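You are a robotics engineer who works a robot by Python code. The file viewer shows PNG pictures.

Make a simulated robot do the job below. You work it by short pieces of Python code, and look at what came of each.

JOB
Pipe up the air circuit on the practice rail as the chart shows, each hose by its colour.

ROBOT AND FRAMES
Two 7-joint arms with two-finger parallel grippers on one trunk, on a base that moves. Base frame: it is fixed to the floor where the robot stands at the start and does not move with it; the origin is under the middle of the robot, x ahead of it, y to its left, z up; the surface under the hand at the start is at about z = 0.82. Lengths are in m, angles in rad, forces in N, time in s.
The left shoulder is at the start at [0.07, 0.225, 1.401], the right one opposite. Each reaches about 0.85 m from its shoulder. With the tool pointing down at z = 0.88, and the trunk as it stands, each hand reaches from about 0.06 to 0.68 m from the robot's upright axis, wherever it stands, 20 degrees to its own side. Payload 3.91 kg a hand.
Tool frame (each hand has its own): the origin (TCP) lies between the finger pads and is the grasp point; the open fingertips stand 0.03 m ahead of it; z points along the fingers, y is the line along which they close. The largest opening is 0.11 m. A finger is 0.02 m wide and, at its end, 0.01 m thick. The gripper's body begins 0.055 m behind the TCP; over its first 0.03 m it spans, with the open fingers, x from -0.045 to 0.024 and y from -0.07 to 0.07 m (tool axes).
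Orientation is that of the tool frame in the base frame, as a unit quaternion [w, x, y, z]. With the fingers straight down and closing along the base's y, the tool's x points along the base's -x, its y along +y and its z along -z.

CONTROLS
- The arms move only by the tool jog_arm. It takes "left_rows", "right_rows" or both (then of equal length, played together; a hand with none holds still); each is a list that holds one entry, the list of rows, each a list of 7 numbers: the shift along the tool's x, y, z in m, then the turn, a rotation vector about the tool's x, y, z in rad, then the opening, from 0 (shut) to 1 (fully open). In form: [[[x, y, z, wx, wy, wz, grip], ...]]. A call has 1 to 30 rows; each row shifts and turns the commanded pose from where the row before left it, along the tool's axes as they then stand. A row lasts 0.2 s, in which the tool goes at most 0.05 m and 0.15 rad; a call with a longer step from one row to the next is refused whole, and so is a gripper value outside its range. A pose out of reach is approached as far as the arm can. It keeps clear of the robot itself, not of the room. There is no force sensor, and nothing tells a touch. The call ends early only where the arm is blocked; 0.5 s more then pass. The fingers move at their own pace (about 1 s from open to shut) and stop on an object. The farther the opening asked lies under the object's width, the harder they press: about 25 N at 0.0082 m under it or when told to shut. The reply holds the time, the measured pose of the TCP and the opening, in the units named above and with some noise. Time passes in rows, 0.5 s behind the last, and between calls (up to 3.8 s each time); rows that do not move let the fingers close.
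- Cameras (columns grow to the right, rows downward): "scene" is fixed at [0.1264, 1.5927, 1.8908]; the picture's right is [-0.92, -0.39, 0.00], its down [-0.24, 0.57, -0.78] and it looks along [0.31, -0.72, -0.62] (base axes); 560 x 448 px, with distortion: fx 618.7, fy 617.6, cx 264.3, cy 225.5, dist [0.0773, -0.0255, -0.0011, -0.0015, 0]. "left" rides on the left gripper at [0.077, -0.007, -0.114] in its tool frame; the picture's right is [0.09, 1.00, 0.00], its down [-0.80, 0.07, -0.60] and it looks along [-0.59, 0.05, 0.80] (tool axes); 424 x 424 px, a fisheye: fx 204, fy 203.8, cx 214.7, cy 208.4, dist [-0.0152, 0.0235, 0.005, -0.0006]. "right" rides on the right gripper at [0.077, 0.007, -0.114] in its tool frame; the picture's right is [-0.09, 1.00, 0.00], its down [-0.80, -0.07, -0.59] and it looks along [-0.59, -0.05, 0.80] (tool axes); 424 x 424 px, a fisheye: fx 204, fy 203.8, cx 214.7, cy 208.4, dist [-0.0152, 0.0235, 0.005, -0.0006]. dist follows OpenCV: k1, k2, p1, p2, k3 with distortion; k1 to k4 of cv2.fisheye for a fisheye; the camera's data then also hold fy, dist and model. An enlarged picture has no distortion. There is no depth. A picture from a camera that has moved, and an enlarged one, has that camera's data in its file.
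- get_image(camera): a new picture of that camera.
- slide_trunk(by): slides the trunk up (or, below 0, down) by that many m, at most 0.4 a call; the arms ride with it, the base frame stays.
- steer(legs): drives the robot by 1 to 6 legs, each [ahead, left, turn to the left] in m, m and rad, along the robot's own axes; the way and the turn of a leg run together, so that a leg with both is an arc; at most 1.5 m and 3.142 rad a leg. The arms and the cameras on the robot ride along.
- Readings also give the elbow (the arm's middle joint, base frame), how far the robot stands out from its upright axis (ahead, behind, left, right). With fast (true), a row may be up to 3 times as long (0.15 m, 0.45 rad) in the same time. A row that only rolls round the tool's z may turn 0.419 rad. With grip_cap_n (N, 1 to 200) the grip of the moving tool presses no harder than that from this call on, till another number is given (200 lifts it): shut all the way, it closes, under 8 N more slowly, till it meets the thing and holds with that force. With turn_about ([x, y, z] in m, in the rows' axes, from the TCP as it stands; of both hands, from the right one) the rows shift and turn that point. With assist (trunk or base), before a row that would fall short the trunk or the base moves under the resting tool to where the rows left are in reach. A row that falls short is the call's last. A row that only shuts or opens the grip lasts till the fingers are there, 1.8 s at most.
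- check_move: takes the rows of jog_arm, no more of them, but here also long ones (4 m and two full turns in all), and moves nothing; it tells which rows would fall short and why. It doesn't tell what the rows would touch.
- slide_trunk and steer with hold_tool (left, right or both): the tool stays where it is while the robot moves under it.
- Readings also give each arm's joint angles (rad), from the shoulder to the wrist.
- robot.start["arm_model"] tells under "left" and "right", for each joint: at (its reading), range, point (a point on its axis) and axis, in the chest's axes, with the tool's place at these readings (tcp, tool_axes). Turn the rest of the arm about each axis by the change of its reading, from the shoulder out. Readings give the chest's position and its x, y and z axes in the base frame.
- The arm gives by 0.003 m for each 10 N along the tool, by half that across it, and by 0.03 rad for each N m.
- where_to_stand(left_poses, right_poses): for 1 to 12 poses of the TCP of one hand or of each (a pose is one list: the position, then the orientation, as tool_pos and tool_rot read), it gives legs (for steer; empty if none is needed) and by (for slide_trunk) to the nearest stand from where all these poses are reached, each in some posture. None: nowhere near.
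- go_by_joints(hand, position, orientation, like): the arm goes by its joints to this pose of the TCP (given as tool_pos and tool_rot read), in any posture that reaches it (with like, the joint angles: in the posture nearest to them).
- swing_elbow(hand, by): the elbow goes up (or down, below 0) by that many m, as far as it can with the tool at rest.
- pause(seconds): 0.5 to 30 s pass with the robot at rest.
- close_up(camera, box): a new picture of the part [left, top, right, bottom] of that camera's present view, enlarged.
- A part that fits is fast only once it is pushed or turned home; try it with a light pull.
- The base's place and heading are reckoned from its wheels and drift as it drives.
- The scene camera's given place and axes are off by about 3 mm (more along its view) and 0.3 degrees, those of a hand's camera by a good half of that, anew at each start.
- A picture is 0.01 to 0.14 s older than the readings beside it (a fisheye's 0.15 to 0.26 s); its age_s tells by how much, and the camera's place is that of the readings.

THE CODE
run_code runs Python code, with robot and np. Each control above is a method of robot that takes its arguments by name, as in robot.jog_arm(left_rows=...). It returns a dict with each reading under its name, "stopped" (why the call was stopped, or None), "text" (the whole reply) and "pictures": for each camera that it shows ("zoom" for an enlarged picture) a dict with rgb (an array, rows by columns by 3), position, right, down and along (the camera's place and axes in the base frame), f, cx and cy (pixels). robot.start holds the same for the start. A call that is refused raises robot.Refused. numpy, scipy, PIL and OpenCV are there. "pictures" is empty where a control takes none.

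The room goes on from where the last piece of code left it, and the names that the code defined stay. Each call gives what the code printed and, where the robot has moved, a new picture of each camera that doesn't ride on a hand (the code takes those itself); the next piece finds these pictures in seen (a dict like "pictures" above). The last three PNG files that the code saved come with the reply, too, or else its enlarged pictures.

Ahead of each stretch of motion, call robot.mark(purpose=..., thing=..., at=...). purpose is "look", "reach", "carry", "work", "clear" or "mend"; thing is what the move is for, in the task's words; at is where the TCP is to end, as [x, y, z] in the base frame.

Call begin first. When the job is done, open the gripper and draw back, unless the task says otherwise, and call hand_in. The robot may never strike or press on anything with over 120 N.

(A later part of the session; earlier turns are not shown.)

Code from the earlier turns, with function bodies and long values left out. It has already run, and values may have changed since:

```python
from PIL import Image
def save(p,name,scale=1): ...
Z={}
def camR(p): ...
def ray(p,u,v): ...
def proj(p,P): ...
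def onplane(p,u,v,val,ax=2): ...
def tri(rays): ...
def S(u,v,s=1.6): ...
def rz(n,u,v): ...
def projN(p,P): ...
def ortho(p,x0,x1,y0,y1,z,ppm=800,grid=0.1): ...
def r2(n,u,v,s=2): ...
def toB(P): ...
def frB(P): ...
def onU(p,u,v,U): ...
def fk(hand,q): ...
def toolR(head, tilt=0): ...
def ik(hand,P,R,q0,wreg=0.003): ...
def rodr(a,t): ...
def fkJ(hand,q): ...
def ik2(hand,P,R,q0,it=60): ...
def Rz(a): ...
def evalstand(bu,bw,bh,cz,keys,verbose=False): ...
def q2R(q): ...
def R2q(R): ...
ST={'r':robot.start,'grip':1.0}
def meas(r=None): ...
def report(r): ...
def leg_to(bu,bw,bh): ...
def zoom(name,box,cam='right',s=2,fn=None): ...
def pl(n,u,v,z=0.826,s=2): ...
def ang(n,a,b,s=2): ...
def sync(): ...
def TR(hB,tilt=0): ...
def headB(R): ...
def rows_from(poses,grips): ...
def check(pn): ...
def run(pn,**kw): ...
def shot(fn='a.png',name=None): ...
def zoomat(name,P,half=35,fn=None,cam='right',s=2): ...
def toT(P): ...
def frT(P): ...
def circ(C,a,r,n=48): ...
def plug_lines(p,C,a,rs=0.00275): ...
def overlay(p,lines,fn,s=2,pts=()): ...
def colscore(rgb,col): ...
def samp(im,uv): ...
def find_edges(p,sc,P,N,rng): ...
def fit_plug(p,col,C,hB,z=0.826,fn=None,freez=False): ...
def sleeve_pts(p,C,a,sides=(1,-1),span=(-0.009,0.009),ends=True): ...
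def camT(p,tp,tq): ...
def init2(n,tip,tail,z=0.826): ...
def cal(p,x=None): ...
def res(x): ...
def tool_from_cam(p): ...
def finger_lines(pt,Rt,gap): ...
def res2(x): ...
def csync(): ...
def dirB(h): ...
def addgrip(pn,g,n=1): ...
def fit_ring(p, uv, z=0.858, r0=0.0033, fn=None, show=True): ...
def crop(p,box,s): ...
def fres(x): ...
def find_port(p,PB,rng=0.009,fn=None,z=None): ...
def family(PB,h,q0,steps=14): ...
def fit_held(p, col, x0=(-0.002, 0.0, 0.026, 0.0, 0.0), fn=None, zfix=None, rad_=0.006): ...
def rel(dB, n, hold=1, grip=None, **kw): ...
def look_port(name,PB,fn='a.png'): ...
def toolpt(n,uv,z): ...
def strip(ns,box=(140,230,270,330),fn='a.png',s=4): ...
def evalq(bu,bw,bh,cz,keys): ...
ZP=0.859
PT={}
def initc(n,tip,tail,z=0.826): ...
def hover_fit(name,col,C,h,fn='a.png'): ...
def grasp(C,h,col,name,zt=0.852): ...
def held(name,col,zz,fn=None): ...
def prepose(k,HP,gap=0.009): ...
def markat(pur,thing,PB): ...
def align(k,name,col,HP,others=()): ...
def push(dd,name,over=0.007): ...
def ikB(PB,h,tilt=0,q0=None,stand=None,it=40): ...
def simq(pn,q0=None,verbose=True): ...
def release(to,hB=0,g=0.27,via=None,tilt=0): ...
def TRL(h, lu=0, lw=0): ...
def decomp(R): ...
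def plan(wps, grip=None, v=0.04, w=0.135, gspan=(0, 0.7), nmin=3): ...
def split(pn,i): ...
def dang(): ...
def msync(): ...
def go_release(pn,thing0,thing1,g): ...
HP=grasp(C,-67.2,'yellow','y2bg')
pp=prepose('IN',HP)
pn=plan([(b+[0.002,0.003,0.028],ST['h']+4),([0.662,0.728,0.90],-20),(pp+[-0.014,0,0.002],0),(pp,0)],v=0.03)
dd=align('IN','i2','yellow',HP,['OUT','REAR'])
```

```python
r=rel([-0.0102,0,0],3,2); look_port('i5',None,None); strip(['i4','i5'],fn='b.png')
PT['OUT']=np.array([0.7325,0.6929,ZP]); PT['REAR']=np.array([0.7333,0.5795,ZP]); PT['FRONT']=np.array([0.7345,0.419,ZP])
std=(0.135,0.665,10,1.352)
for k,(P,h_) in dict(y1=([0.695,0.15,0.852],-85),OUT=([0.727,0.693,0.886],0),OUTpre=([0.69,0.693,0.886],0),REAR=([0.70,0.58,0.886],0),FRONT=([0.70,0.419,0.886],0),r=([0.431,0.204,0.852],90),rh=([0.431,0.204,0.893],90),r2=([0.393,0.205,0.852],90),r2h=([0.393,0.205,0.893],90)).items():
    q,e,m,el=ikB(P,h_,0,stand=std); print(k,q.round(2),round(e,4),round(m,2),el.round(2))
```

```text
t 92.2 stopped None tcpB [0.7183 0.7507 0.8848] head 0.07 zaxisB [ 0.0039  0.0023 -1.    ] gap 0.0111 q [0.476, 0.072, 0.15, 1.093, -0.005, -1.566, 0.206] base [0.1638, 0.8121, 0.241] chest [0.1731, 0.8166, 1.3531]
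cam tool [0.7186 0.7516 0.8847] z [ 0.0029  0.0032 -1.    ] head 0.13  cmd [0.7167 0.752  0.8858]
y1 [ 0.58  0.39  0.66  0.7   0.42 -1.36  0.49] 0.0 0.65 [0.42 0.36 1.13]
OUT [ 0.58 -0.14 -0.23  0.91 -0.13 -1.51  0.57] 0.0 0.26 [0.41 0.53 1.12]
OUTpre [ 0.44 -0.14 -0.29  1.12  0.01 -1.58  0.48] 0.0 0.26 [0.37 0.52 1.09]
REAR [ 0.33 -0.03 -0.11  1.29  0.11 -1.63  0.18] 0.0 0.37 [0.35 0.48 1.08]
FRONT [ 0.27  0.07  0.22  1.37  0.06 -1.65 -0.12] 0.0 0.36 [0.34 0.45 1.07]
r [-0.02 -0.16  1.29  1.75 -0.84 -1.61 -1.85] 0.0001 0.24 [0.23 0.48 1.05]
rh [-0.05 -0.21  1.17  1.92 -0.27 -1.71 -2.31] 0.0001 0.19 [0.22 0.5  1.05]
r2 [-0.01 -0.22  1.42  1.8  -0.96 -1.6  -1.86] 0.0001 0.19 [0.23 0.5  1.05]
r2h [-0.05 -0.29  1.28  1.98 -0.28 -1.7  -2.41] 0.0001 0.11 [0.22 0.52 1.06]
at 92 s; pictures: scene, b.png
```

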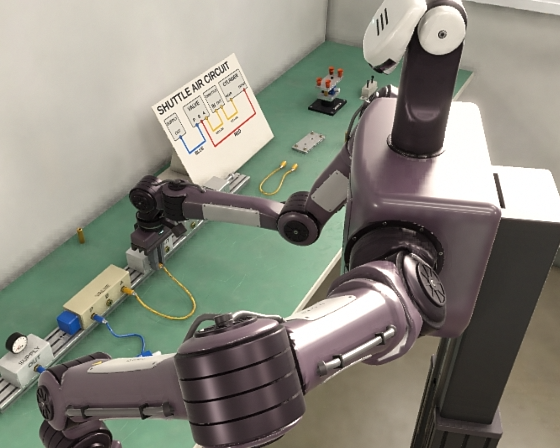

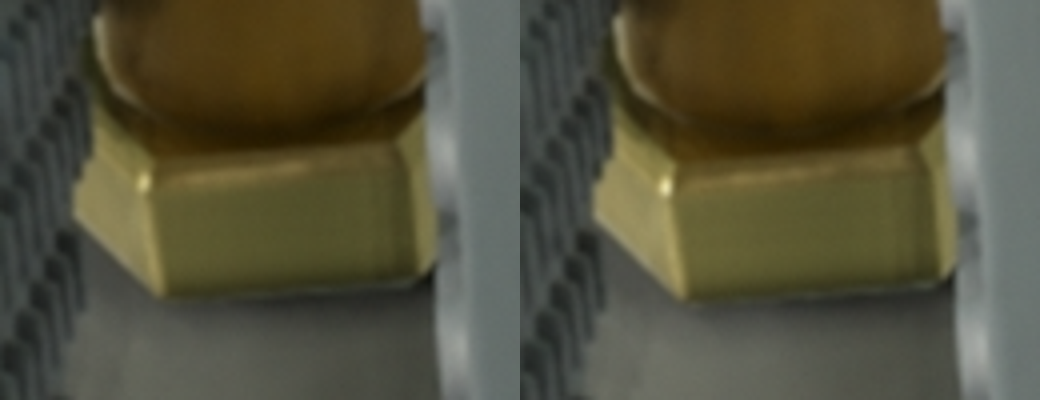

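```python
TT=dict(y1=([0.695,0.15,0.852],-85),OUT=([0.727,0.693,0.886],0),OUTp=([0.69,0.693,0.886],0),REAR=([0.70,0.58,0.886],0),FRONT=([0.70,0.419,0.886],0),rh=([0.431,0.204,0.893],90),r2h=([0.393,0.205,0.893],90),r2=([0.393,0.205,0.852],90))
for std in [(0.135,0.72,10,1.352),(0.16,0.73,10,1.352),(0.18,0.75,5,1.352),(0.18,0.75,10,1.352),(0.2,0.76,5,1.352),(0.2,0.77,0,1.352),(0.2,0.74,12,1.375),(0.23,0.76,12,1.385)]:
    s_=''
    for k,(P,h_) in TT.items():
        q,e,m,el=ikB(P,h_,0,stand=std); s_+=' %s[%s q2 %.2f q4 %.1f q6 %.2f q7 %.1f]'%(k,'' if e<2e-3 else 'X',q[1],q[3],q[5],q[6])
    print(std); print('  ',s_)
```

```text
(0.135, 0.72, 10, 1.352)
    y1[ q2 0.61 q4 0.4 q6 -1.24 q7 0.8] OUT[ q2 -0.09 q4 1.1 q6 -1.56 q7 0.4] OUTp[ q2 -0.08 q4 1.2 q6 -1.62 q7 0.3] REAR[ q2 0.01 q4 1.3 q6 -1.64 q7 0.1] FRONT[ q2 0.11 q4 1.3 q6 -1.64 q7 -0.2] rh[ q2 -0.07 q4 1.8 q6 -1.72 q7 -2.3] r2h[ q2 -0.13 q4 1.8 q6 -1.72 q7 -2.4] r2[ q2 -0.08 q4 1.7 q6 -1.61 q7 -2.1]
(0.16, 0.73, 10, 1.352)
    y1[ q2 0.54 q4 0.5 q6 -1.30 q7 0.5] OUT[ q2 -0.07 q4 1.2 q6 -1.61 q7 0.3] OUTp[ q2 -0.05 q4 1.4 q6 -1.65 q7 0.3] REAR[ q2 0.01 q4 1.5 q6 -1.66 q7 0.0] FRONT[ q2 0.09 q4 1.4 q6 -1.66 q7 -0.3] rh[ q2 -0.08 q4 1.8 q6 -1.72 q7 -2.4] r2h[ q2 -0.13 q4 1.8 q6 -1.72 q7 -2.5] r2[ q2 -0.08 q4 1.7 q6 -1.61 q7 -2.1]
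(0.18, 0.75, 5, 1.352)
    y1[ q2 0.55 q4 0.5 q6 -1.28 q7 0.6] OUT[ q2 -0.09 q4 1.2 q6 -1.61 q7 0.3] OUTp[ q2 -0.07 q4 1.4 q6 -1.65 q7 0.2] REAR[ q2 0.00 q4 1.5 q6 -1.67 q7 0.0] FRONT[ q2 0.08 q4 1.4 q6 -1.66 q7 -0.3] rh[ q2 -0.05 q4 1.7 q6 -1.72 q7 -2.4] r2h[ q2 -0.10 q4 1.8 q6 -1.72 q7 -2.5] r2[ q2 -0.05 q4 1.6 q6 -1.61 q7 -2.1]
(0.18, 0.75, 10, 1.352)
    y1[ q2 0.56 q4 0.5 q6 -1.30 q7 0.4] OUT[ q2 -0.05 q4 1.3 q6 -1.64 q7 0.2] OUTp[ q2 -0.02 q4 1.5 q6 -1.67 q7 0.2] REAR[ q2 0.02 q4 1.5 q6 -1.68 q7 -0.0] FRONT[ q2 0.08 q4 1.5 q6 -1.67 q7 -0.3] rh[ q2 -0.04 q4 1.8 q6 -1.72 q7 -2.5] r2h[ q2 -0.08 q4 1.8 q6 -1.73 q7 -2.5] r2[ q2 -0.04 q4 1.6 q6 -1.61 q7 -2.2]
(0.2, 0.76, 5, 1.352)
    y1[ q2 0.52 q4 0.5 q6 -1.30 q7 0.4] OUT[ q2 -0.07 q4 1.3 q6 -1.64 q7 0.2] OUTp[ q2 -0.04 q4 1.5 q6 -1.67 q7 0.2] REAR[ q2 0.01 q4 1.6 q6 -1.68 q7 -0.0] FRONT[ q2 0.07 q4 1.5 q6 -1.67 q7 -0.3] rh[ q2 -0.04 q4 1.7 q6 -1.72 q7 -2.4] r2h[ q2 -0.08 q4 1.8 q6 -1.73 q7 -2.5] r2[ q2 -0.04 q4 1.6 q6 -1.61 q7 -2.2]
(0.2, 0.77, 0, 1.352)
    y1[ q2 0.57 q4 0.3 q6 -1.21 q7 0.7] OUT[ q2 -0.11 q4 1.3 q6 -1.62 q7 0.3] OUTp[ q2 -0.07 q4 1.4 q6 -1.66 q7 0.2] REAR[ q2 -0.01 q4 1.5 q6 -1.67 q7 -0.0] FRONT[ q2 0.07 q4 1.4 q6 -1.65 q7 -0.3] rh[ q2 -0.01 q4 1.7 q6 -1.72 q7 -2.4] r2h[ q2 -0.06 q4 1.8 q6 -1.72 q7 -2.5] r2[ q2 -0.01 q4 1.6 q6 -1.61 q7 -2.2]
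(0.2, 0.74, 12, 1.375)
    y1[ q2 0.51 q4 0.6 q6 -1.29 q7 0.3] OUT[ q2 -0.04 q4 1.4 q6 -1.60 q7 0.3] OUTp[ q2 -0.01 q4 1.5 q6 -1.62 q7 0.3] REAR[ q2 0.01 q4 1.6 q6 -1.63 q7 0.0] FRONT[ q2 0.04 q4 1.5 q6 -1.62 q7 -0.3] rh[ q2 -0.08 q4 1.7 q6 -1.66 q7 -2.4] r2h[ q2 -0.10 q4 1.8 q6 -1.67 q7 -2.4] r2[ q2 -0.04 q4 1.6 q6 -1.52 q7 -2.0]
(0.23, 0.76, 12, 1.385)
    y1[ q2 0.52 q4 0.6 q6 -1.27 q7 0.3] OUT[ q2 -0.01 q4 1.5 q6 -1.59 q7 0.2] OUTp[ q2 0.01 q4 1.6 q6 -1.60 q7 0.2] REAR[ q2 0.00 q4 1.7 q6 -1.60 q7 -0.0] FRONT[ q2 0.01 q4 1.6 q6 -1.60 q7 -0.4] rh[ q2 -0.03 q4 1.7 q6 -1.63 q7 -2.4] r2h[ q2 -0.03 q4 1.7 q6 -1.64 q7 -2.4] r2[ q2 0.00 q4 1.5 q6 -1.46 q7 -2.1]
at 92 s; pictures: none, as the robot has not moved
```

```python
TT['B']=([0.727,0.910,0.886],0); TT['Bp']=([0.69,0.910,0.886],0)
for std in [(0.235,0.78,21,1.38),(0.24,0.77,22,1.385),(0.25,0.78,20,1.385),(0.25,0.79,18,1.38)]:
    s_=''
    for k,(P,h_) in TT.items():
        q,e,m,el=ikB(P,h_,0,stand=std); s_+=' %s[%s q2 %.2f q4 %.1f q5 %.1f q6 %.2f q7 %.1f]'%(k,'' if e<2e-3 else 'X',q[1],q[3],q[4],q[5],q[6])
    print(std); print('  ',s_)
```

```text
(0.235, 0.78, 21, 1.38)
    y1[ q2 0.66 q4 0.6 q5 0.4 q6 -1.25 q7 0.1] OUT[ q2 0.01 q4 1.7 q5 0.2 q6 -1.62 q7 0.1] OUTp[ q2 0.02 q4 1.8 q5 0.3 q6 -1.61 q7 0.1] REAR[ q2 -0.04 q4 1.8 q5 0.3 q6 -1.61 q7 -0.3] FRONT[ q2 -0.03 q4 1.7 q5 0.2 q6 -1.62 q7 -0.6] rh[ q2 0.08 q4 1.6 q5 -0.7 q6 -1.64 q7 -2.5] r2h[ q2 0.09 q4 1.6 q5 -0.8 q6 -1.64 q7 -2.5] r2[ q2 0.09 q4 1.4 q5 -1.0 q6 -1.47 q7 -2.2] B[ q2 -0.12 q4 1.2 q5 0.1 q6 -1.55 q7 0.7] Bp[ q2 -0.10 q4 1.4 q5 0.2 q6 -1.58 q7 0.6]
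(0.24, 0.77, 22, 1.385)
    y1[ q2 0.61 q4 0.6 q5 0.4 q6 -1.27 q7 0.1] OUT[ q2 0.01 q4 1.7 q5 0.2 q6 -1.60 q7 0.1] OUTp[ q2 0.02 q4 1.8 q5 0.3 q6 -1.60 q7 0.1] REAR[ q2 -0.06 q4 1.8 q5 0.3 q6 -1.60 q7 -0.3] FRONT[ q2 -0.05 q4 1.7 q5 0.2 q6 -1.60 q7 -0.6] rh[ q2 0.07 q4 1.6 q5 -0.8 q6 -1.63 q7 -2.4] r2h[ q2 0.08 q4 1.6 q5 -0.9 q6 -1.63 q7 -2.4] r2[ q2 0.06 q4 1.4 q5 -1.0 q6 -1.45 q7 -2.2] B[ q2 -0.12 q4 1.2 q5 0.1 q6 -1.54 q7 0.7] Bp[ q2 -0.10 q4 1.3 q5 0.2 q6 -1.57 q7 0.7]
(0.25, 0.78, 20, 1.385)
    y1[ q2 0.62 q4 0.6 q5 0.4 q6 -1.26 q7 0.1] OUT[ q2 0.01 q4 1.7 q5 0.2 q6 -1.60 q7 0.1] OUTp[ q2 0.02 q4 1.8 q5 0.3 q6 -1.60 q7 0.1] REAR[ q2 -0.06 q4 1.8 q5 0.3 q6 -1.59 q7 -0.3] FRONT[ q2 -0.05 q4 1.7 q5 0.2 q6 -1.60 q7 -0.6] rh[ q2 0.08 q4 1.5 q5 -0.7 q6 -1.62 q7 -2.5] r2h[ q2 0.09 q4 1.5 q5 -0.9 q6 -1.63 q7 -2.5] r2[ q2 0.08 q4 1.4 q5 -1.0 q6 -1.44 q7 -2.2] B[ q2 -0.12 q4 1.3 q5 0.1 q6 -1.55 q7 0.7] Bp[ q2 -0.10 q4 1.4 q5 0.2 q6 -1.57 q7 0.7]
(0.25, 0.79, 18, 1.38)
    y1[ q2 0.64 q4 0.6 q5 0.4 q6 -1.26 q7 0.1] OUT[ q2 0.01 q4 1.7 q5 0.2 q6 -1.62 q7 0.1] OUTp[ q2 0.03 q4 1.8 q5 0.3 q6 -1.61 q7 0.1] REAR[ q2 -0.04 q4 1.8 q5 0.3 q6 -1.61 q7 -0.3] FRONT[ q2 -0.03 q4 1.7 q5 0.2 q6 -1.62 q7 -0.6] rh[ q2 0.09 q4 1.5 q5 -0.7 q6 -1.64 q7 -2.5] r2h[ q2 0.10 q4 1.5 q5 -0.8 q6 -1.64 q7 -2.5] r2[ q2 0.10 q4 1.4 q5 -1.0 q6 -1.47 q7 -2.2] B[ q2 -0.13 q4 1.3 q5 0.1 q6 -1.56 q7 0.7] Bp[ q2 -0.10 q4 1.4 q5 0.2 q6 -1.59 q7 0.7]
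at 92 s; pictures: none, as the robot has not moved
```

```python
markat('clear','yellow hose, second plug',toB(ST['p'])+[0,0,0.03])
r=robot.jog_arm(right_rows=[[[0,0,0,0,0,0,0.27]]]); ST['grip']=0.27; report(r)
r=robot.slide_trunk(by=0.028); report(r); msync(); ST['h']=0
bx,by,bh=r['robot x, y, heading']; b0=toB([bx,by,0]); shift=np.array([0.235,0.785,0])-b0; print(b0,shift)
C=np.array([0.696,0.149,0.826]); h=-85
g=C-0.002*dirB(h); g[2]=0.90
pn=plan([([0.70,0.72,0.945],-6,2,0),([0.60,0.42,0.94],-50,0,0),(g-shift,h)],v=0.045); check(pn); simq(pn);
```

```text
t 93.2 stopped None tcpB [0.7195 0.7519 0.8864] head 0.07 zaxisB [ 0.004   0.0003 -1.    ] gap 0.03 q [0.476, 0.072, 0.148, 1.094, -0.005, -1.567, 0.206] base [0.1633, 0.8121, 0.241] chest [0.1716, 0.8171, 1.3522]
t 94.2 stopped None tcpB [0.719  0.7512 0.9125] head 0.07 zaxisB [ 0.004   0.0003 -1.    ] gap 0.03 q [0.475, 0.075, 0.155, 1.096, -0.058, -1.569, 0.251] base [0.1634, 0.8121, 0.241] chest [0.1728, 0.8159, 1.3798]
cam tool B [0.7181 0.7528 0.9133] head 0.09 z [ 0.0057  0.003  -1.    ]
[0.059  0.8263 0.    ] [ 0.176  -0.0413  0.    ]
15 rows; max step 0.045 0.117
every row is in reach
1 [0.711 0.741 0.928] -2 [ 0.43  0.08  0.16  1.19 -0.04 -1.61  0.27] elbow [ 0.209 -0.254 -0.263]
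2 [0.697 0.712 0.945] -7 [ 0.35  0.08  0.21  1.34 -0.02 -1.67  0.29] elbow [ 0.187 -0.256 -0.274]
3 [0.68  0.671 0.945] -14 [ 0.27  0.09  0.29  1.44  0.01 -1.7   0.3 ] elbow [ 0.165 -0.26  -0.282]
4 [0.665 0.628 0.944] -20 [ 0.22  0.1   0.38  1.5   0.03 -1.71  0.3 ] elbow [ 0.149 -0.263 -0.286]
5 [0.651 0.585 0.944] -26 [ 0.18  0.11  0.48  1.53  0.05 -1.73  0.29] elbow [ 0.138 -0.267 -0.289]
6 [0.638 0.542 0.943] -33 [ 0.16  0.12  0.57  1.55  0.07 -1.74  0.29] elbow [ 0.13  -0.273 -0.29 ]
7 [0.625 0.499 0.942] -39 [ 0.15  0.14  0.67  1.54  0.09 -1.74  0.28] elbow [ 0.125 -0.28  -0.29 ]
8 [0.612 0.456 0.941] -45 [ 0.14  0.16  0.76  1.52  0.1  -1.74  0.27] elbow [ 0.122 -0.29  -0.289]
9 [0.598 0.414 0.94 ] -51 [ 0.14  0.2   0.85  1.48  0.12 -1.73  0.26] elbow [ 0.12  -0.301 -0.286]
10 [0.583 0.371 0.936] -57 [ 0.14  0.24  0.94  1.43  0.14 -1.71  0.26] elbow [ 0.119 -0.314 -0.283]
11 [0.568 0.329 0.93 ] -64 [ 0.15  0.3   1.03  1.34  0.16 -1.68  0.27] elbow [ 0.119 -0.331 -0.277]
12 [0.554 0.287 0.922] -70 [ 0.16  0.36  1.11  1.23  0.18 -1.63  0.28] elbow [ 0.119 -0.35  -0.269]
13 [0.539 0.246 0.913] -77 [ 0.17  0.45  1.18  1.09  0.19 -1.57  0.29] elbow [ 0.119 -0.374 -0.257]
14 [0.526 0.211 0.905] -82 [ 0.19  0.54  1.24  0.94  0.2  -1.51  0.31] elbow [ 0.118 -0.398 -0.242]
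15 [0.52  0.192 0.9  ] -85 [ 0.19  0.6   1.27  0.84  0.2  -1.46  0.33] elbow [ 0.118 -0.412 -0.231]
at 94 s; pictures: scene
```

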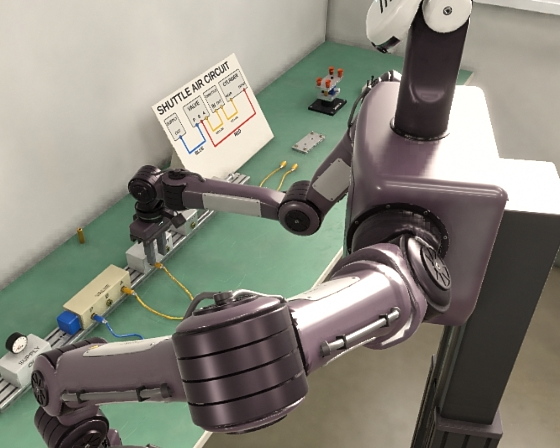

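```python
markat('reach','second yellow hose, first plug',[g[0],g[1],0.852])
r=run(pn)
zoomat('redmid',frB([0.412,0.204,0.826]),45,'c.png')
r=robot.steer(legs=[leg_to(0.232,0.785,21)]); report(r)
r=robot.pause(seconds=1.5); ST['r']=r
Z['v18']=shot('b.png'); pt,Rt=csync(); zoomat('y1a0',frB(C),35,'a.png');
```

```text
t 98.2 stopped None tcpB [0.5183 0.1926 0.8957] head -85.14 zaxisB [ 0.0025  0.0031 -1.    ] gap 0.03 q [0.182, 0.597, 1.286, 0.838, 0.099, -1.461, 0.415] base [0.1634, 0.8121, 0.241] chest [0.1718, 0.8134, 1.3809]
err tool [ 0.0004 -0.0014  0.0043] rot [-0.0028  0.0029  0.0024]
t 99.6 stopped None tcpB [0.6952 0.1537 0.8948] head -84.98 zaxisB [-0.0034  0.0053 -1.    ] gap 0.03 q [0.176, 0.588, 1.293, 0.857, 0.099, -1.468, 0.412] base [0.3321, 0.752, 0.24] chest [0.3431, 0.7472, 1.3811]
cam tool B [0.692  0.154  0.8964] head -84.81 z [ 0.0007  0.0074 -1.    ]
at 101 s; pictures: scene, c.png, b.png, a.png
```

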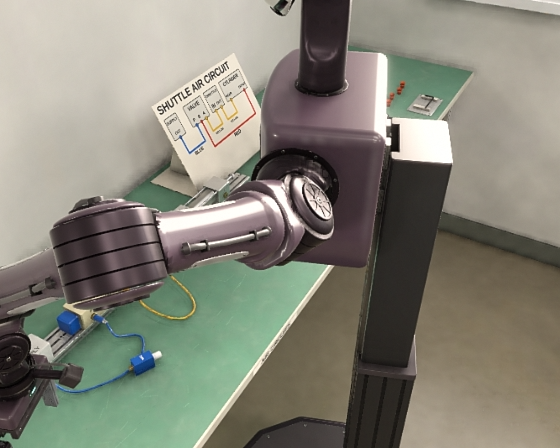

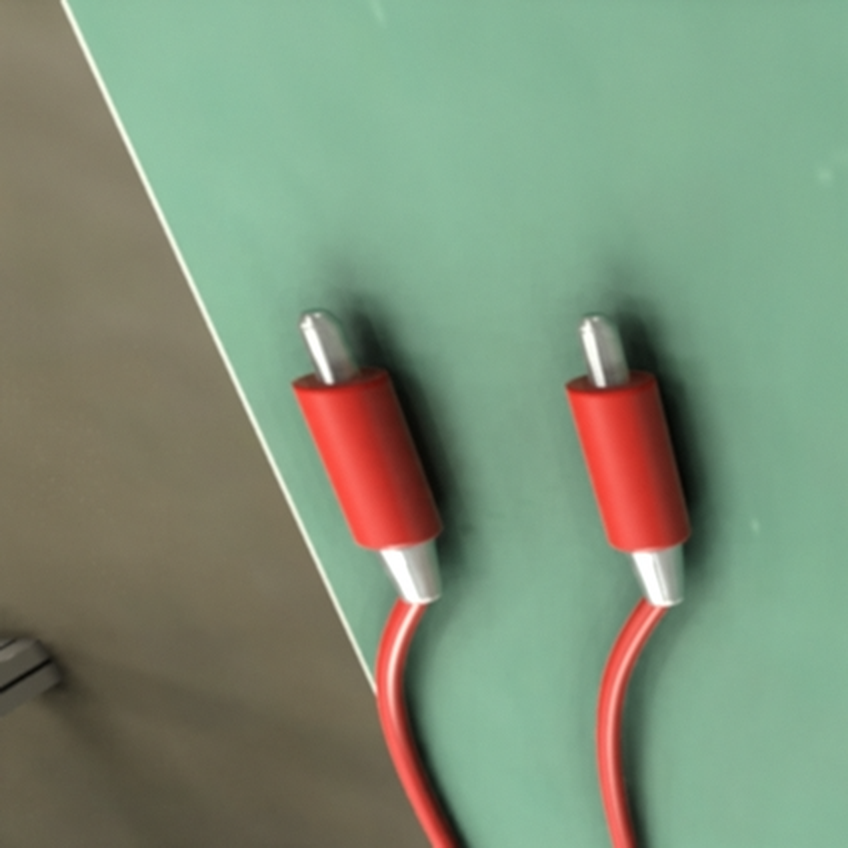

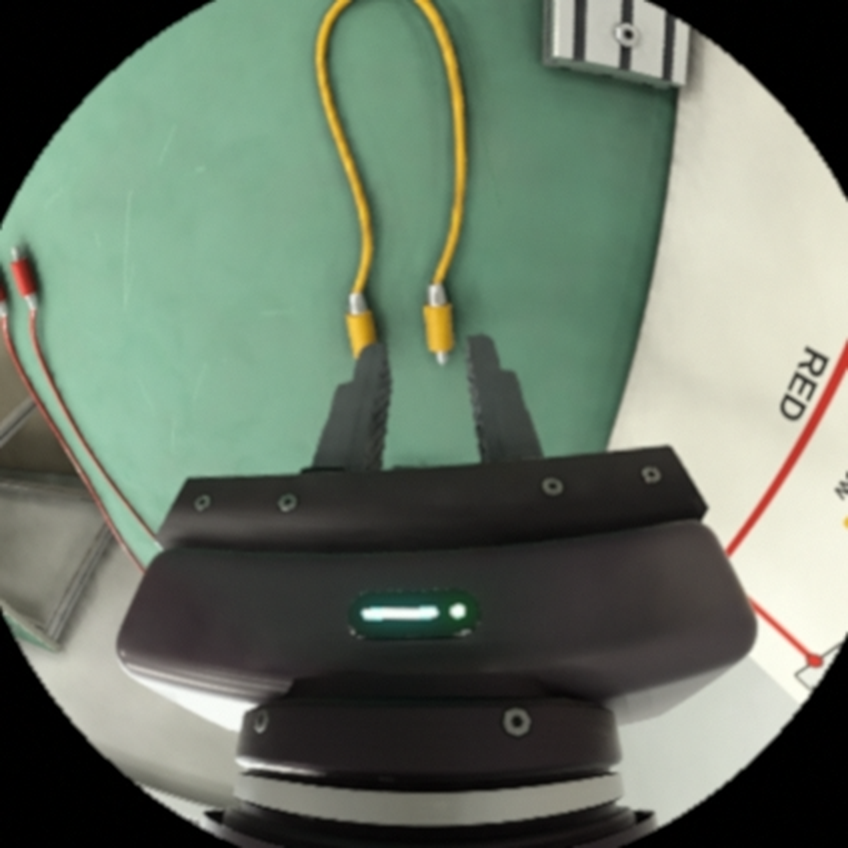

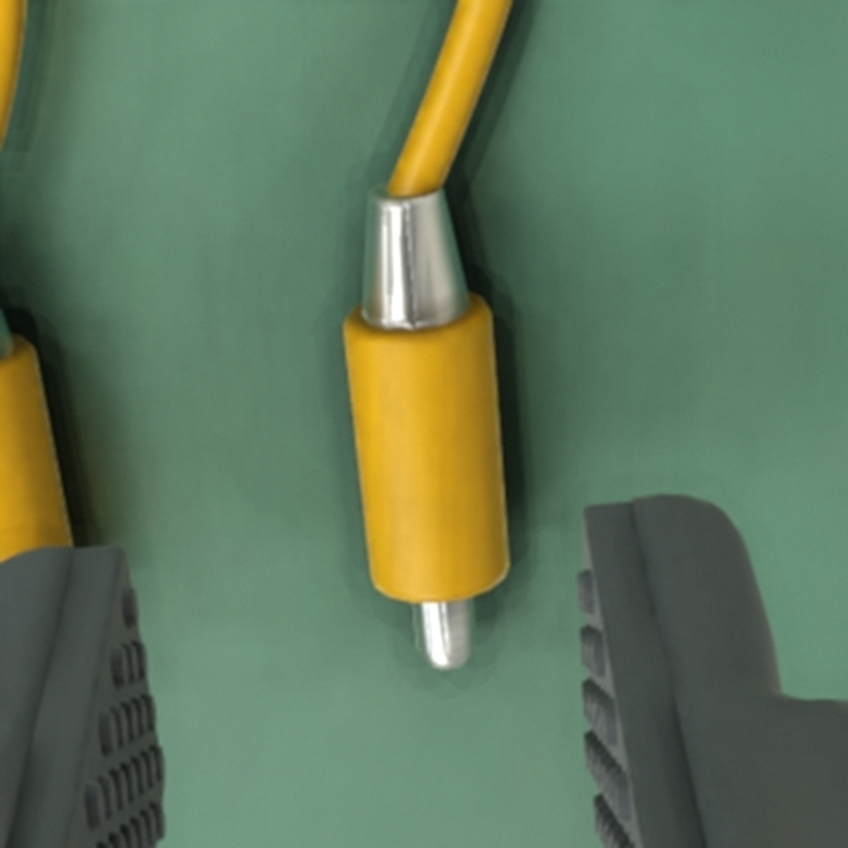

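```python
C,h=hover_fit('y1a1','yellow',C,h)
g=np.array(C)-0.002*dirB(h); g[2]=0.852; ST['h']=-85
check(plan([(g,h)],v=0.015)); print(toB(ST['r']['right_tool_pos']))
```

```text
cam tool B [0.692  0.154  0.8964] head -84.81 z [ 0.0007  0.0074 -1.    ]
plug B [0.6978 0.1522 0.826 ] head -85.15 rms 1.76
in tool [-0.0029  0.0055  0.0704]
5 rows; max step 0.0124 0.003
every row is in reach
[0.6912 0.1546 0.8964]
at 101 s; pictures: scene, a.png
```

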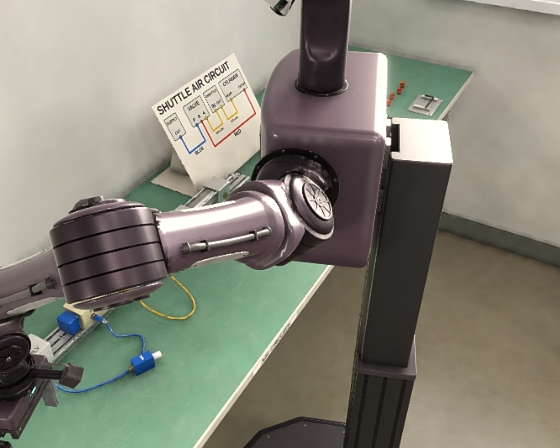

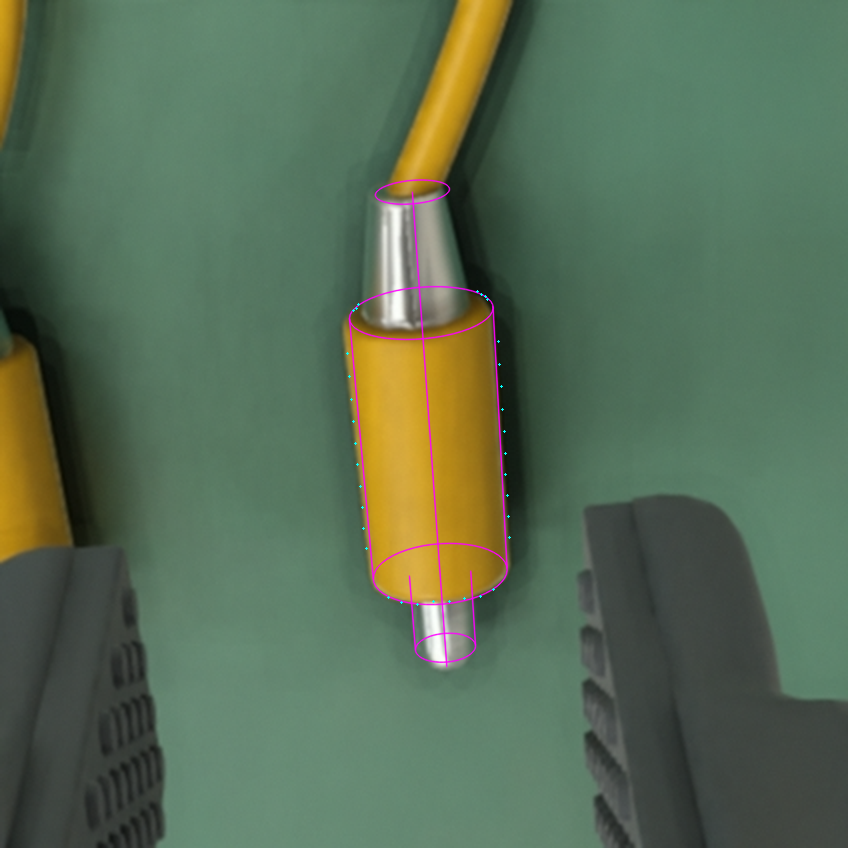

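```python
HP=grasp(C,h,'yellow','y1g')
pp=prepose('OUT',HP,gap=0.013); b=toB(ST['p'])
pn=plan([(b+[-0.003,0.005,0.035],ST['h']),([0.675,0.36,0.915],-52,4,-4),([0.672,0.58,0.905],-14,5,0),(pp+[-0.016,-0.004,0.003],0),(pp,0)],v=0.04); check(pn); simq(pn);
```

```text
t 103.2 stopped None tcpB [0.6998 0.1536 0.8531] head -85.46 zaxisB [ 0.0013  0.0016 -1.    ] gap 0.011 q [0.222, 0.67, 1.269, 0.586, 0.093, -1.283, 0.435] base [0.3321, 0.752, 0.24] chest [0.3357, 0.7527, 1.3811]
err tool [-0.0008  0.0021 -0.0011] rot [-0.0014  0.0014  0.0055]
cam tool B [0.6991 0.155  0.8543] head -85.36 z [-0.    -0.001 -1.   ]
plug depth in tool 0.02768879623985454
held [-0.0019 -0.0006] 0.02768879623985454 res [ 1.4 -0.1 -0.9  0.  -0.  -0.   0.9  0.6 -0.6 -0.1  0.6  0.4  0.1  0.6  0.3  0.  -1.9]
17 rows; max step 0.0378 0.12
every row is in reach
1 [0.698 0.156 0.871] -85 [ 0.21  0.63  1.25  0.71  0.11 -1.36  0.43] elbow [ 0.12  -0.418 -0.226]
2 [0.693 0.171 0.896] -84 [ 0.17  0.53  1.25  0.94  0.12 -1.48  0.42] elbow [ 0.115 -0.394 -0.245]
3 [0.688 0.207 0.905] -78 [ 0.13  0.38  1.24  1.18  0.1  -1.55  0.37] elbow [ 0.107 -0.355 -0.269]
4 [0.683 0.244 0.91 ] -72 [ 0.09  0.25  1.21  1.37  0.07 -1.58  0.33] elbow [ 0.099 -0.319 -0.284]
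5 [0.68  0.282 0.912] -65 [ 0.05  0.14  1.17  1.52  0.04 -1.6   0.3 ] elbow [ 0.089 -0.286 -0.294]
6 [0.677 0.32  0.914] -59 [ 0.01  0.04  1.12  1.65  0.01 -1.6   0.27] elbow [ 0.078 -0.257 -0.299]
7 [0.675 0.357 0.915] -52 [-0.04 -0.04  1.05  1.75 -0.02 -1.59  0.26] elbow [ 0.065 -0.232 -0.301]
8 [0.674 0.395 0.915] -46 [-0.09 -0.1   0.97  1.82 -0.05 -1.59  0.25] elbow [ 0.052 -0.213 -0.3  ]
9 [0.673 0.433 0.914] -39 [-0.13 -0.15  0.89  1.88 -0.08 -1.59  0.23] elbow [ 0.04  -0.197 -0.298]
10 [0.673 0.471 0.912] -32 [-0.18 -0.19  0.8   1.92 -0.12 -1.58  0.23] elbow [ 0.028 -0.185 -0.295]
11 [0.672 0.508 0.91 ] -26 [-0.22 -0.21  0.7   1.96 -0.15 -1.57  0.23] elbow [ 0.016 -0.178 -0.292]
12 [0.672 0.546 0.907] -19 [-0.27 -0.2   0.59  1.97 -0.17 -1.56  0.25] elbow [ 0.003 -0.178 -0.29 ]
13 [0.672 0.584 0.905] -14 [-0.31 -0.16  0.46  1.98 -0.18 -1.54  0.3 ] elbow [-0.008 -0.187 -0.289]
14 [0.673 0.621 0.901] -8 [-0.32 -0.1   0.32  1.96 -0.18 -1.56  0.35] elbow [-0.009 -0.202 -0.29 ]
15 [0.675 0.659 0.896] -3 [-0.28 -0.06  0.21  1.91 -0.18 -1.6   0.39] elbow [ 0.002 -0.214 -0.294]
16 [0.68  0.689 0.89 ] 0 [-0.22 -0.03  0.12  1.84 -0.18 -1.61  0.42] elbow [ 0.019 -0.219 -0.297]
17 [0.696 0.693 0.887] 0 [-0.17 -0.03  0.12  1.78 -0.17 -1.61  0.41] elbow [ 0.035 -0.221 -0.299]
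at 103 s; pictures: scene, a.png
```

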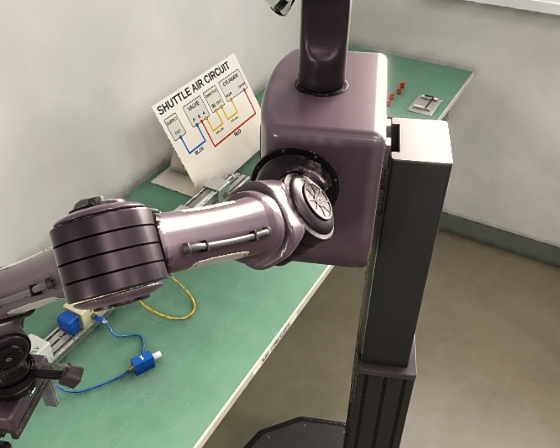

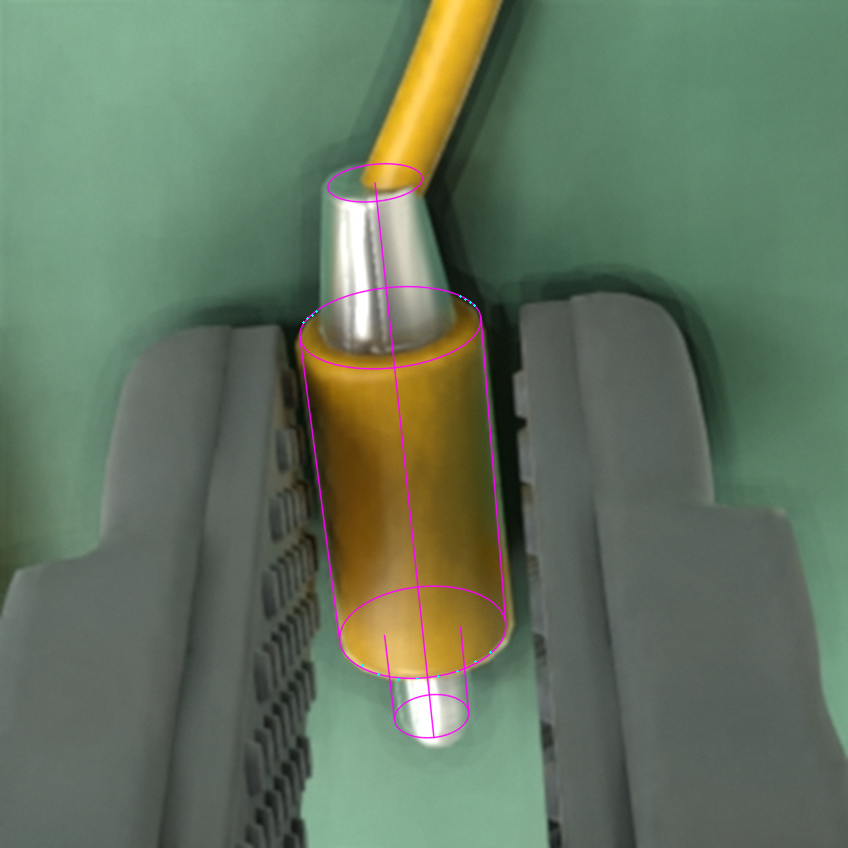

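```python
r=robot.pause(seconds=0.5); report(r); pt,Rt=csync(); zz=(toB(pt)[2]+r['right_tool_pos'][2])/2-0.826; print(zz)
zoomat('y1g',pt+Rt@[0,0,0.025],35); HP=held('y1g','yellow',zz,'a.png')
im=Image.new('RGB',(1272,848))
for i,n in enumerate(['y2g','y2bg','y1g']): im.paste(crop(Z[n],(100,0,312,424),2),(424*i,0))
im.save('b.png')
```

```text
t 103.7 stopped None tcpB [0.6997 0.1536 0.8531] head -85.46 zaxisB [ 0.0013  0.0016 -1.    ] gap 0.011 q [0.222, 0.67, 1.269, 0.586, 0.093, -1.283, 0.435] base [0.3321, 0.752, 0.24] chest [0.3357, 0.7526, 1.3811]
cam tool B [0.6989 0.155  0.8543] head -85.36 z [-0.0001 -0.0008 -1.    ]
0.02768232952426264
held [-0.0018  0.0001] 0.02768232952426264 res [ 0.3 -1.2 -1.2 -0.2 -0.2  0.   1.   1.7 -0.2  0.   0.5  1.  -0.4  0.1 -0.4 -0.9  0.2]
at 104 s; pictures: scene, a.png, b.png
```

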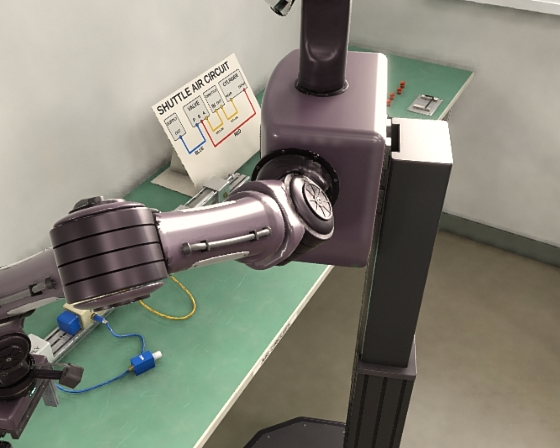

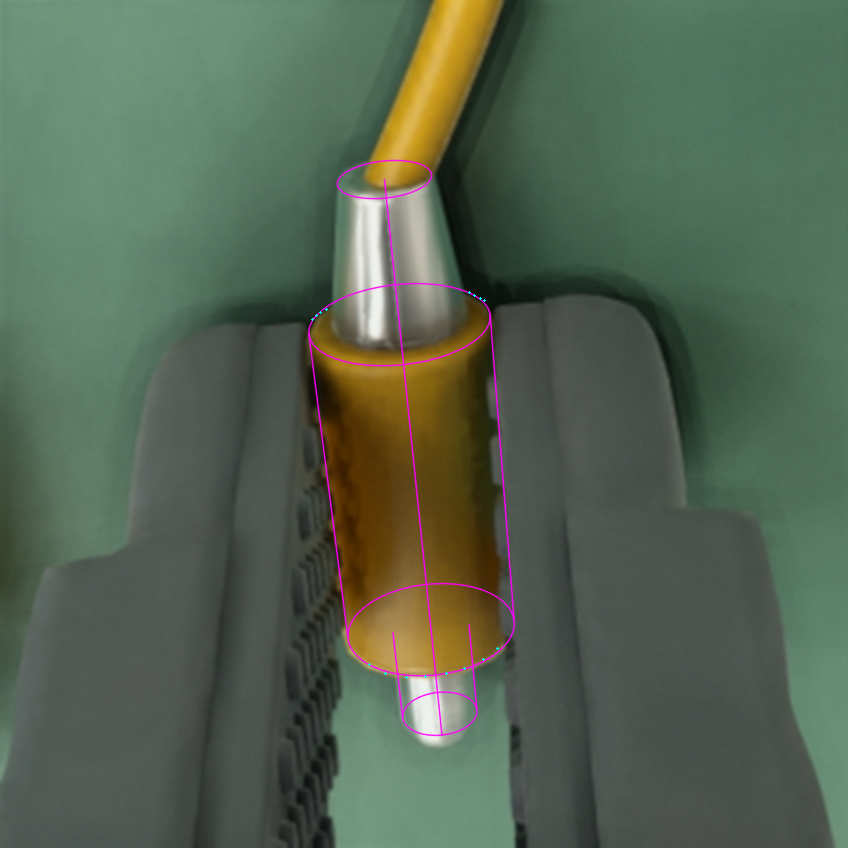

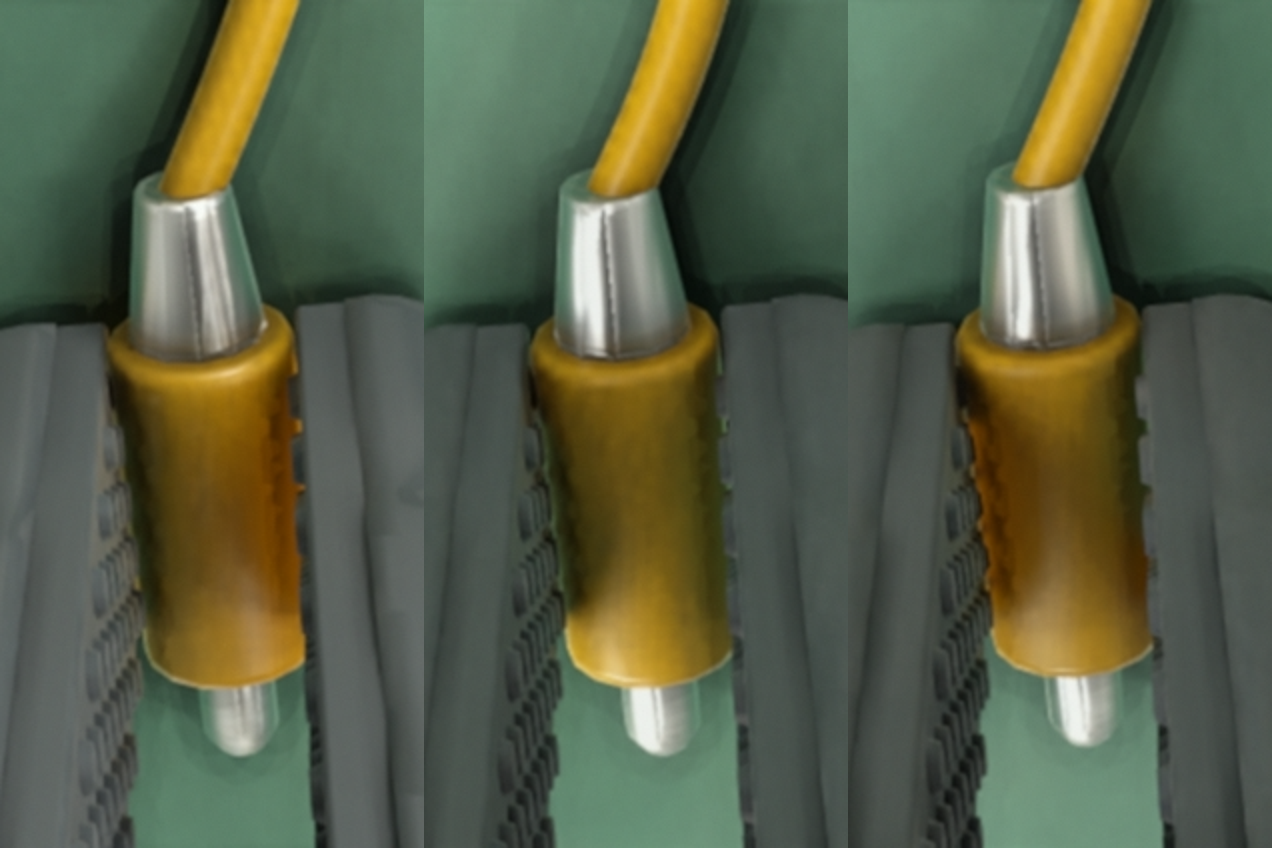

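```python
HP[2]=0.0273
pp=prepose('OUT',HP,gap=0.013); b=toB(ST['p'])
pn=plan([(b+[-0.003,0.005,0.035],ST['h']),([0.675,0.36,0.915],-52,4,-4),([0.672,0.58,0.905],-14,5,0),(pp+[-0.016,-0.004,0.003],0),(pp,0)],v=0.04); check(pn)
markat('carry','second yellow hose, first plug, to THROTTLE OUT',pp)
r=run(addgrip(pn,0.0,4)); Z['v19']=shot('b.png')
dd=align('OUT','o2','yellow',HP,['REAR','B'])
```

```text
17 rows; max step 0.0377 0.12
every row is in reach
t 109.1 stopped None tcpB [0.6936 0.6939 0.8853] head -0.04 zaxisB [ 0.0001 -0.002  -1.    ] gap 0.011 q [-0.188, -0.003, 0.049, 1.792, 0.173, -1.604, 0.148] base [0.3321, 0.752, 0.24] chest [0.336, 0.7539, 1.3815]
err tool [0.0026 0.001  0.001 ] rot [ 0.002  -0.0001  0.0008]
cam tool B [0.6929 0.6932 0.8852] head 0.09 z [-0.001  -0.0044 -1.    ]
held [-0.0017 -0.0001] 0.0273 res [ 2.4  2.2  2.4  1.9  1.9  1.6  2.4  2.4  2.2  1.9  1.4  2.2  1.6  2.3  2.1  1.8 -0.2]
ring B [0.7333 0.6924 0.859 ] r 0.00362 rms 0.17
z ring 0.8600
ring B [0.7344 0.5779 0.859 ] r 0.00362 rms 0.12
z from REAR 0.8607 rail heading 0.52
ring B [0.7317 0.9107 0.859 ] r 0.00360 rms 0.24
z from B 0.8596 rail heading 0.42
port [0.7327 0.6924 0.8598] tip [0.7161 0.6931 0.8578] diff [ 0.0166 -0.0006  0.002 ]
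at 109 s; pictures: scene, b.png, a.png
```

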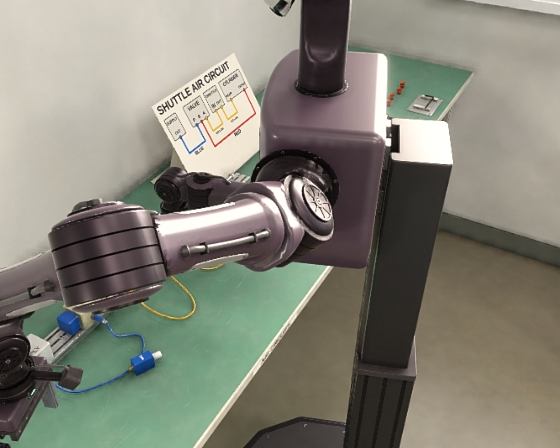

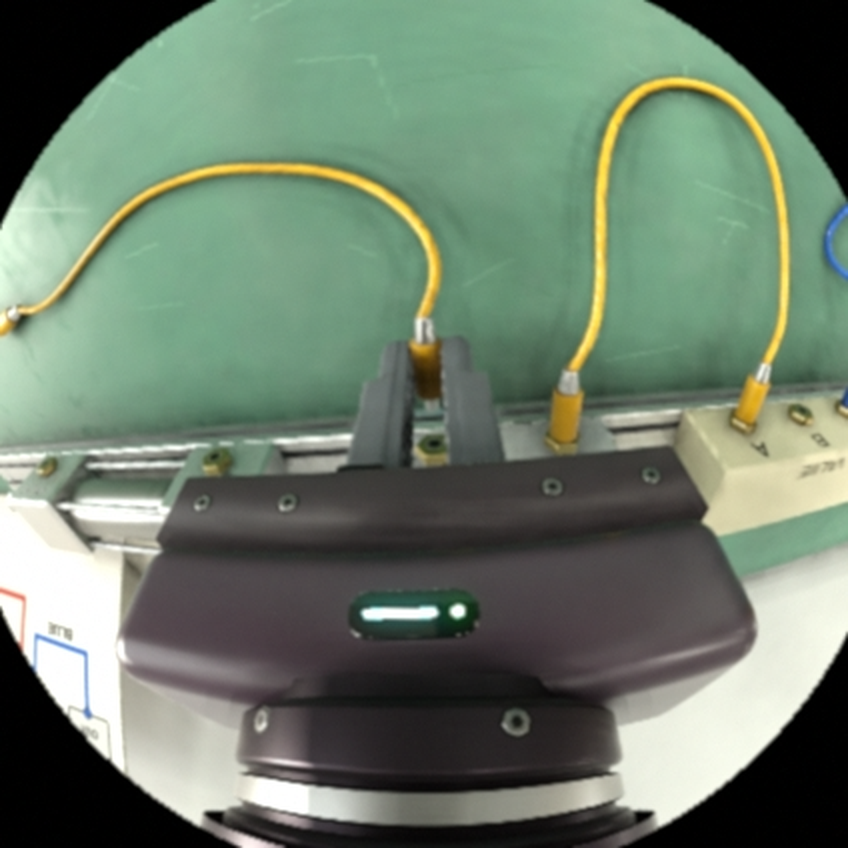

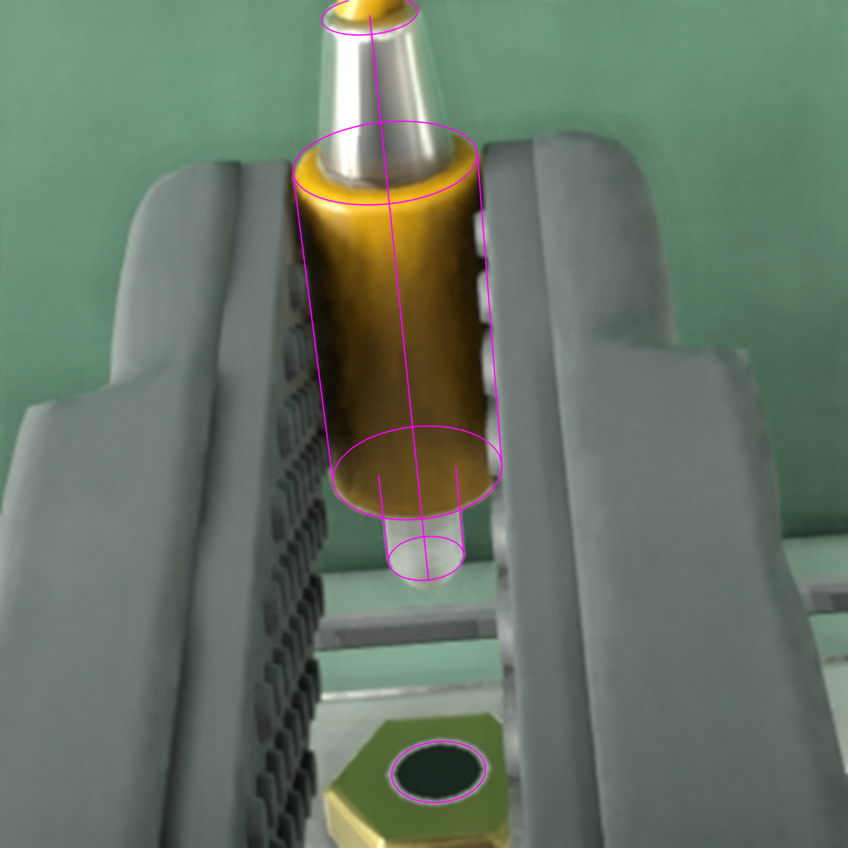

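```python
zoom('y1b0',[0,130,60,190],fn='c.png')
PT['B']=np.array([0.7312,0.9098,ZP]); PT['REAR']=np.array([0.7338,0.579,ZP])
markat('work','second yellow hose, first plug, into THROTTLE OUT',toB(ST['p'])+dd+[0.0096,0,0])
r=push(dd,'o3',over=0.0078); strip(['a3','i4','o3'],fn='b.png')
```

```text
t 111.7 stopped None tcpB [0.7204 0.6935 0.8872] head 0.18 zaxisB [-0.0198 -0.0033 -0.9998] gap 0.011 q [-0.082, -0.003, 0.086, 1.696, 0.155, -1.635, 0.124] base [0.3319, 0.752, 0.24] chest [0.3314, 0.7559, 1.3818]
cam tool [0.7194 0.6937 0.887 ] z [-0.0212 -0.0032 -0.9998] head 0.30  cmd [0.7269 0.6926 0.8871]
at 112 s; pictures: scene, c.png, a.png, b.png
```

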